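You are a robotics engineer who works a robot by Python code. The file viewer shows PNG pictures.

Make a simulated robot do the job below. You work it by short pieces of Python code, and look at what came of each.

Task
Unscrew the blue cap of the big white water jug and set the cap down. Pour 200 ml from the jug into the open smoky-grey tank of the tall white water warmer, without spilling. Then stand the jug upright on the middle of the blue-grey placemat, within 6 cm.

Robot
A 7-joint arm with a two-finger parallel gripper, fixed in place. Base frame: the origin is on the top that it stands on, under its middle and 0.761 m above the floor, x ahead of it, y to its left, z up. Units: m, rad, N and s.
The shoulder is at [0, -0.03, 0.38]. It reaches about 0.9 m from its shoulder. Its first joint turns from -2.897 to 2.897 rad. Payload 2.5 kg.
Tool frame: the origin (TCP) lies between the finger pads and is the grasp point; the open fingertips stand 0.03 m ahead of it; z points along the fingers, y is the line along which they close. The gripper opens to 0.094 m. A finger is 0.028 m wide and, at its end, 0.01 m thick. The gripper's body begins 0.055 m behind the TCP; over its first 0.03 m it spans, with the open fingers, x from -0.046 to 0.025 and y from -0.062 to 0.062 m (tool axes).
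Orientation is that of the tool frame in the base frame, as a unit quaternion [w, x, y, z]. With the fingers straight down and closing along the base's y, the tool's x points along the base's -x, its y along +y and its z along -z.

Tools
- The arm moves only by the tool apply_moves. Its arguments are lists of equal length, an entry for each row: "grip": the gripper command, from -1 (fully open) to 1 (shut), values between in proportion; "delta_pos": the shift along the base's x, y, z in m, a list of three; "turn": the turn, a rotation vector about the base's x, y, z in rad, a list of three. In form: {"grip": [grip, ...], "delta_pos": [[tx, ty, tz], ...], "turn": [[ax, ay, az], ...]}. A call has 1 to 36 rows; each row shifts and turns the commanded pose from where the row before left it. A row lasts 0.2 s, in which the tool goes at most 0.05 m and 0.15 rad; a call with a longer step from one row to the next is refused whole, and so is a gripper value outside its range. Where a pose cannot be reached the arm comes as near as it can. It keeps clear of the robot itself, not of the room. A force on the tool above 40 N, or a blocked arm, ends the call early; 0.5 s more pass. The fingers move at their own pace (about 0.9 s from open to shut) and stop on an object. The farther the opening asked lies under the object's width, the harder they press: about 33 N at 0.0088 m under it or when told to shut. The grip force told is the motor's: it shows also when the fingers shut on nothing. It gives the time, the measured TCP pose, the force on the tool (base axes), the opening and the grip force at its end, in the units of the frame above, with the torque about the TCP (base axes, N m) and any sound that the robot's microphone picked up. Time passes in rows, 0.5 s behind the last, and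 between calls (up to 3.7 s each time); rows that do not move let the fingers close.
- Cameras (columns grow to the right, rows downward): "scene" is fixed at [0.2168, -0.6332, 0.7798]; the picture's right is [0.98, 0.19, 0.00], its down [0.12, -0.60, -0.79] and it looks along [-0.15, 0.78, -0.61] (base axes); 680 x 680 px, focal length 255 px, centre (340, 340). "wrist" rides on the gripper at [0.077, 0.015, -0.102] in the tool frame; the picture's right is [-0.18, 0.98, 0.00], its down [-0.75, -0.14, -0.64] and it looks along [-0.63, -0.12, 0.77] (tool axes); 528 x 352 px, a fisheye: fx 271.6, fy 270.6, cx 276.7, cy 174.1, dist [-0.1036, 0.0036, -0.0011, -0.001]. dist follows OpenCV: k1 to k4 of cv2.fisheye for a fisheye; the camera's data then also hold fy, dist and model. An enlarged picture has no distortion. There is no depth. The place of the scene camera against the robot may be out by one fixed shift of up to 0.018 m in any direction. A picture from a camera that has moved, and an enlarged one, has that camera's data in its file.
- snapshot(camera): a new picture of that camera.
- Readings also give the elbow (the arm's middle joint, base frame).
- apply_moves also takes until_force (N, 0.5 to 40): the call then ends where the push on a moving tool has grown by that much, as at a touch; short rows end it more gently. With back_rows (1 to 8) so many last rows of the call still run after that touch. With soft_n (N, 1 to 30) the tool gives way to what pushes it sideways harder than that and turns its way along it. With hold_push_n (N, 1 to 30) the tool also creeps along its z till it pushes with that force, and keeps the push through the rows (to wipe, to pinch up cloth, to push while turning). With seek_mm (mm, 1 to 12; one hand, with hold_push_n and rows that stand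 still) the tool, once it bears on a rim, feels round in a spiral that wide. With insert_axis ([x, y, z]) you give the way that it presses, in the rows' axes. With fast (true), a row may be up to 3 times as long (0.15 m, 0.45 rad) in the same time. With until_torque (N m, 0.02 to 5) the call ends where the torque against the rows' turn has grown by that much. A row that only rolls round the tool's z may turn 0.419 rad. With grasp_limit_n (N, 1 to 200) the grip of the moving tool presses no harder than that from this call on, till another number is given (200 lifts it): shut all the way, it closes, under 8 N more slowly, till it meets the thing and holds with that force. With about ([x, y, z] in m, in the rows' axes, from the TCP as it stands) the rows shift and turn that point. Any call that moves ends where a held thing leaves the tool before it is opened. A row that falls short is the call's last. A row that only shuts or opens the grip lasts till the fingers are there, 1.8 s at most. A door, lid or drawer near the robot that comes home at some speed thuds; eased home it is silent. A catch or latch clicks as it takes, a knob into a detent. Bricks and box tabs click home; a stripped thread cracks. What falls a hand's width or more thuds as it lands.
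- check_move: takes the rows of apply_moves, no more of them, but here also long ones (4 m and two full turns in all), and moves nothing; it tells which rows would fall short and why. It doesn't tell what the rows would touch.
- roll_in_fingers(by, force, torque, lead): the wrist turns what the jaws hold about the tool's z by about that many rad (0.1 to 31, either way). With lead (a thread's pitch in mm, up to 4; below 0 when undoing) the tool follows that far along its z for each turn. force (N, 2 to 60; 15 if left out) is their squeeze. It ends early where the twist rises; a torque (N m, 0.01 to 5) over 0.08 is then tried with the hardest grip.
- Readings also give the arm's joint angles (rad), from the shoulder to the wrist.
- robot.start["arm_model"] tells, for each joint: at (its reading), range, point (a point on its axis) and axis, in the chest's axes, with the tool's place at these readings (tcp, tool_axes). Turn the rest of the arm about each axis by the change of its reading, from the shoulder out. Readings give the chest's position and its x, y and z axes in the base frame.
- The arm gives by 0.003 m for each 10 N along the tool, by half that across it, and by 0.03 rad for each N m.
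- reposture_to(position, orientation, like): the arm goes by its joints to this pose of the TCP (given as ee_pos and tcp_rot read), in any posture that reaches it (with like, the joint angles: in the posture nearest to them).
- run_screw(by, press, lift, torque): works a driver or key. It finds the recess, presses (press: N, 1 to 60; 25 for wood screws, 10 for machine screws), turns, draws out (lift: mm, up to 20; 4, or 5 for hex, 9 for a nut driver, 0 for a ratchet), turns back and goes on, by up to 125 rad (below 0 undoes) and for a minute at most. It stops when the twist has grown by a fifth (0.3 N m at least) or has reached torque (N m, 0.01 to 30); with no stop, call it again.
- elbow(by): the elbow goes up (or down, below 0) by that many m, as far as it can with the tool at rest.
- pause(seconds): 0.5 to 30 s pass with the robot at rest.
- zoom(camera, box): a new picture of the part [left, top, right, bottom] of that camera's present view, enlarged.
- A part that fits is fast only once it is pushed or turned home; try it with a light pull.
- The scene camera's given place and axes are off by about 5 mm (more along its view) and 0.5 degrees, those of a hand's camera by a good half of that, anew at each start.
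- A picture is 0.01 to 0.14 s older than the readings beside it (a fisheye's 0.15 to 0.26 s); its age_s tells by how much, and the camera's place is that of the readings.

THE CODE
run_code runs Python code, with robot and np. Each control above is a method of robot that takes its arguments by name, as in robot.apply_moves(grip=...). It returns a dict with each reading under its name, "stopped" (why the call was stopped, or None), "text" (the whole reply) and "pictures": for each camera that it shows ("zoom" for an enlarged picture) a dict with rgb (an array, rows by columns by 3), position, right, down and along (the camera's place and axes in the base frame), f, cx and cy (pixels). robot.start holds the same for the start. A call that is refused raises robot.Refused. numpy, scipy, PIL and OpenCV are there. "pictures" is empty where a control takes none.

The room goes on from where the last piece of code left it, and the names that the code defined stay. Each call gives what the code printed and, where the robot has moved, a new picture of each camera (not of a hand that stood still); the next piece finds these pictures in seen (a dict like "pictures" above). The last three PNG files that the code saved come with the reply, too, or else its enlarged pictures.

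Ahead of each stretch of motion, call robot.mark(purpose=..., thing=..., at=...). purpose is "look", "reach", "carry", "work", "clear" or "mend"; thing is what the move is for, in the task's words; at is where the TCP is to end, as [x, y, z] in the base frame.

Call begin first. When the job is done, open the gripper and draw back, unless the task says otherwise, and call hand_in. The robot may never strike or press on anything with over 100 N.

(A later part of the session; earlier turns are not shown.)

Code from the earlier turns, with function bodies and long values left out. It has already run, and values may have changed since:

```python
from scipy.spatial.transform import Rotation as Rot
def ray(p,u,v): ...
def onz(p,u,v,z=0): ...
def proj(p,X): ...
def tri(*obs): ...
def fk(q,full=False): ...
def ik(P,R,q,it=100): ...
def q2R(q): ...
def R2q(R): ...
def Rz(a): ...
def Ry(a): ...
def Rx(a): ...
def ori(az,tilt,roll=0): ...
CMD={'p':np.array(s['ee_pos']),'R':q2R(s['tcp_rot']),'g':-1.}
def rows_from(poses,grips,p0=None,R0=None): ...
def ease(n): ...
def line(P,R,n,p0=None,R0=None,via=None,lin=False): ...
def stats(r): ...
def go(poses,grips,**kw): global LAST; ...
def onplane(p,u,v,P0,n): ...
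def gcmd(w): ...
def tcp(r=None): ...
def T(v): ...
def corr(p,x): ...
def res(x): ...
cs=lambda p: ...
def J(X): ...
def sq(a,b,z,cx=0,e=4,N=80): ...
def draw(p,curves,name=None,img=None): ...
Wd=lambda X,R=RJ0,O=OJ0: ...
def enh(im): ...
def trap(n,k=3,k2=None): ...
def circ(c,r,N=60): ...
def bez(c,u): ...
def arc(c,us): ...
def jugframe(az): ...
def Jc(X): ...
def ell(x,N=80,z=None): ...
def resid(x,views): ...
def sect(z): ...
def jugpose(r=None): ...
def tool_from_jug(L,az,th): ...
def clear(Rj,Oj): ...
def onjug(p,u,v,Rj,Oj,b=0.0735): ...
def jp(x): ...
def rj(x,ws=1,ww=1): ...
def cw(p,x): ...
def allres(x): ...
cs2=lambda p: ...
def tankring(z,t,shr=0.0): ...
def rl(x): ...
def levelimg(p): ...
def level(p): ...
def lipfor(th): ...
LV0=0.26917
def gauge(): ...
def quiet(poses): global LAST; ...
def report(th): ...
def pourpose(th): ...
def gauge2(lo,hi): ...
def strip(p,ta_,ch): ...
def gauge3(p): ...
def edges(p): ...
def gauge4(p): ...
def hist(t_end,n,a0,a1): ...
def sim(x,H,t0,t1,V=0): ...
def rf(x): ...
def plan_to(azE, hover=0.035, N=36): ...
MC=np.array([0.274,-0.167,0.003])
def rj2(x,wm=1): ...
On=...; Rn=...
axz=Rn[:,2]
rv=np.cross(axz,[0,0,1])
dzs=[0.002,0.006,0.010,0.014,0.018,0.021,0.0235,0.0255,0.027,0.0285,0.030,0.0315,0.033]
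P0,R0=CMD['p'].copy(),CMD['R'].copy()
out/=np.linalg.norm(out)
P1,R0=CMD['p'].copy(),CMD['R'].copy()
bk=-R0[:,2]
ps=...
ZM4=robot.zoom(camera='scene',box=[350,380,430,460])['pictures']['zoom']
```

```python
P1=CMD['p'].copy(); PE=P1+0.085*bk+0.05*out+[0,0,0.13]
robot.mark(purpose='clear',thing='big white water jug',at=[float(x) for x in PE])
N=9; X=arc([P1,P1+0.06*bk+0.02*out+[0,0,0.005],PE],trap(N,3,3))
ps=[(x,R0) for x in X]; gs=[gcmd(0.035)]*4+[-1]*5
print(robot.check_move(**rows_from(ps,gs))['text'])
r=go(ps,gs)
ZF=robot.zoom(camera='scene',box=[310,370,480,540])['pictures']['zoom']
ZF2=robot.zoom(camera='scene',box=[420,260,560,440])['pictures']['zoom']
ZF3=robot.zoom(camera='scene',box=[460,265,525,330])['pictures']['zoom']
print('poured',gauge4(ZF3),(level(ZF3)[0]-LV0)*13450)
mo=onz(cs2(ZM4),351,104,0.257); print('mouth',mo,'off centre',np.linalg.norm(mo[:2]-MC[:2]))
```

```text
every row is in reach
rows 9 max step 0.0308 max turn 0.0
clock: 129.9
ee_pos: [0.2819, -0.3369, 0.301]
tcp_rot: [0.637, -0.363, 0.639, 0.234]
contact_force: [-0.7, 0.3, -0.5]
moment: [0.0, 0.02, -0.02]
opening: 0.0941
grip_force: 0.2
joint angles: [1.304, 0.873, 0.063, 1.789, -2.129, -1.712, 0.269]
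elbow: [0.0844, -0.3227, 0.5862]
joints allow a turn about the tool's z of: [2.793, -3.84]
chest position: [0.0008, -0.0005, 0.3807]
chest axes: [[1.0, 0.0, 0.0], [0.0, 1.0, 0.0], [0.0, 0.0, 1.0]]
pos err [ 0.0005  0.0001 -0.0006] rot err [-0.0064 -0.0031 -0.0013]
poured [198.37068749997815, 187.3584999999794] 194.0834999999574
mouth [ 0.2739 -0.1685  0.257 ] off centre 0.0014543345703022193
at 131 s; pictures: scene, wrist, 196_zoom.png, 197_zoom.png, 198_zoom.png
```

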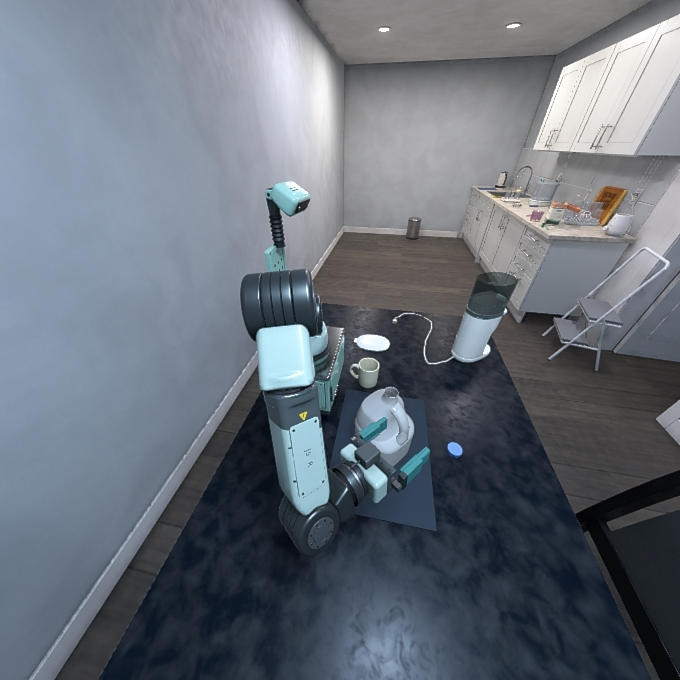

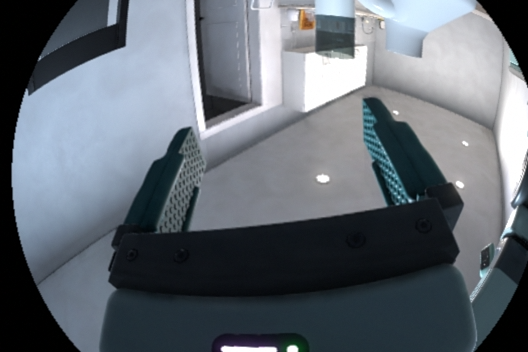

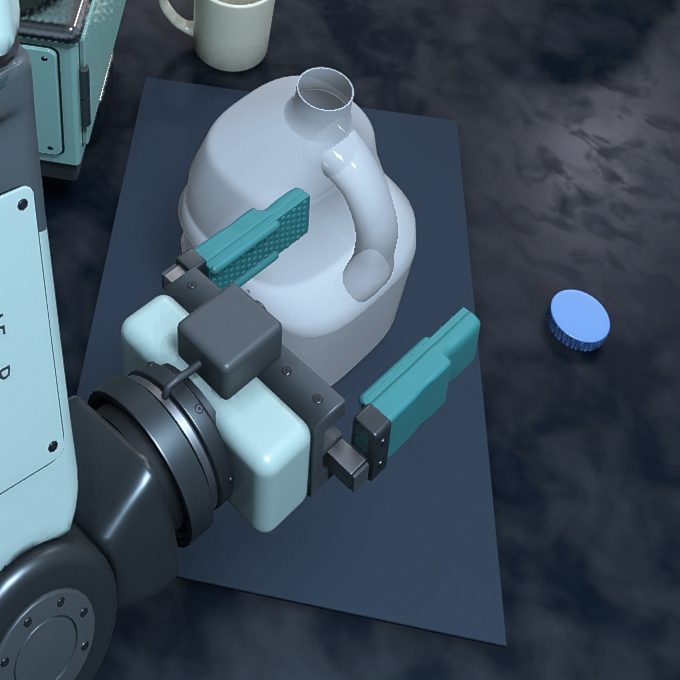

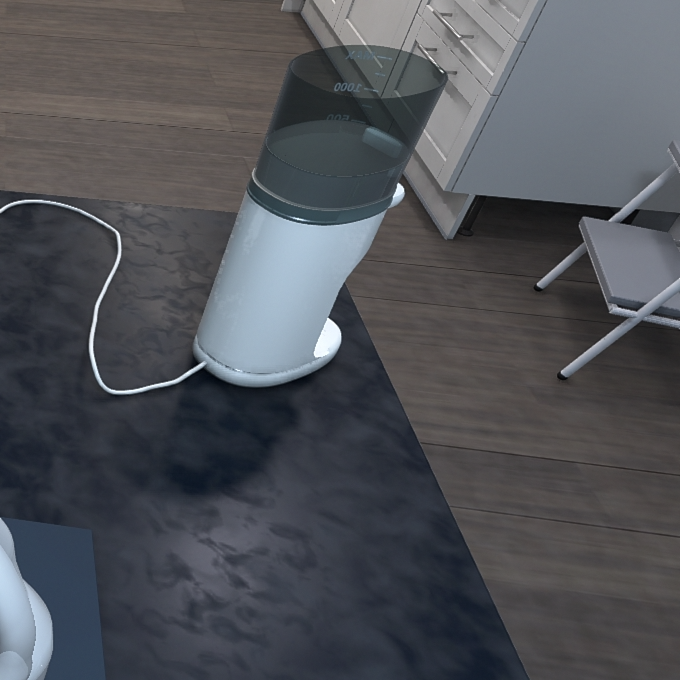

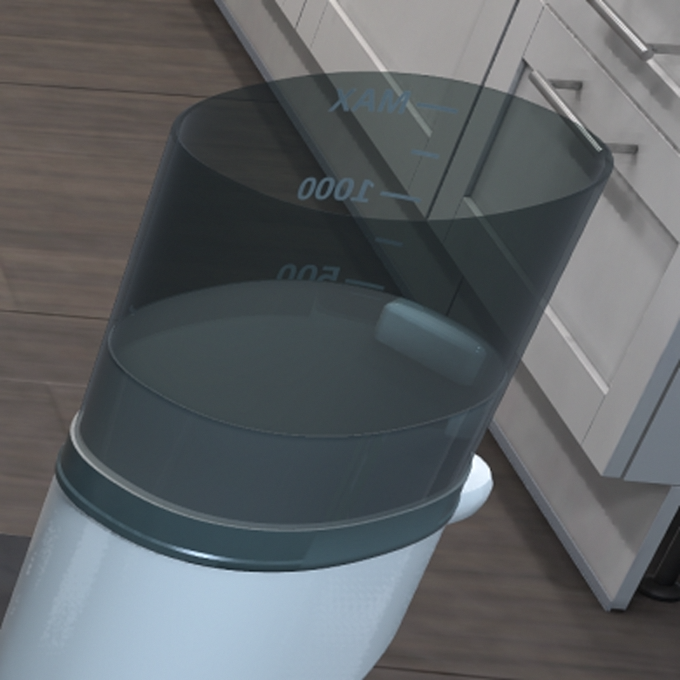

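Request:
hand_in()

```text
Handed in.
```

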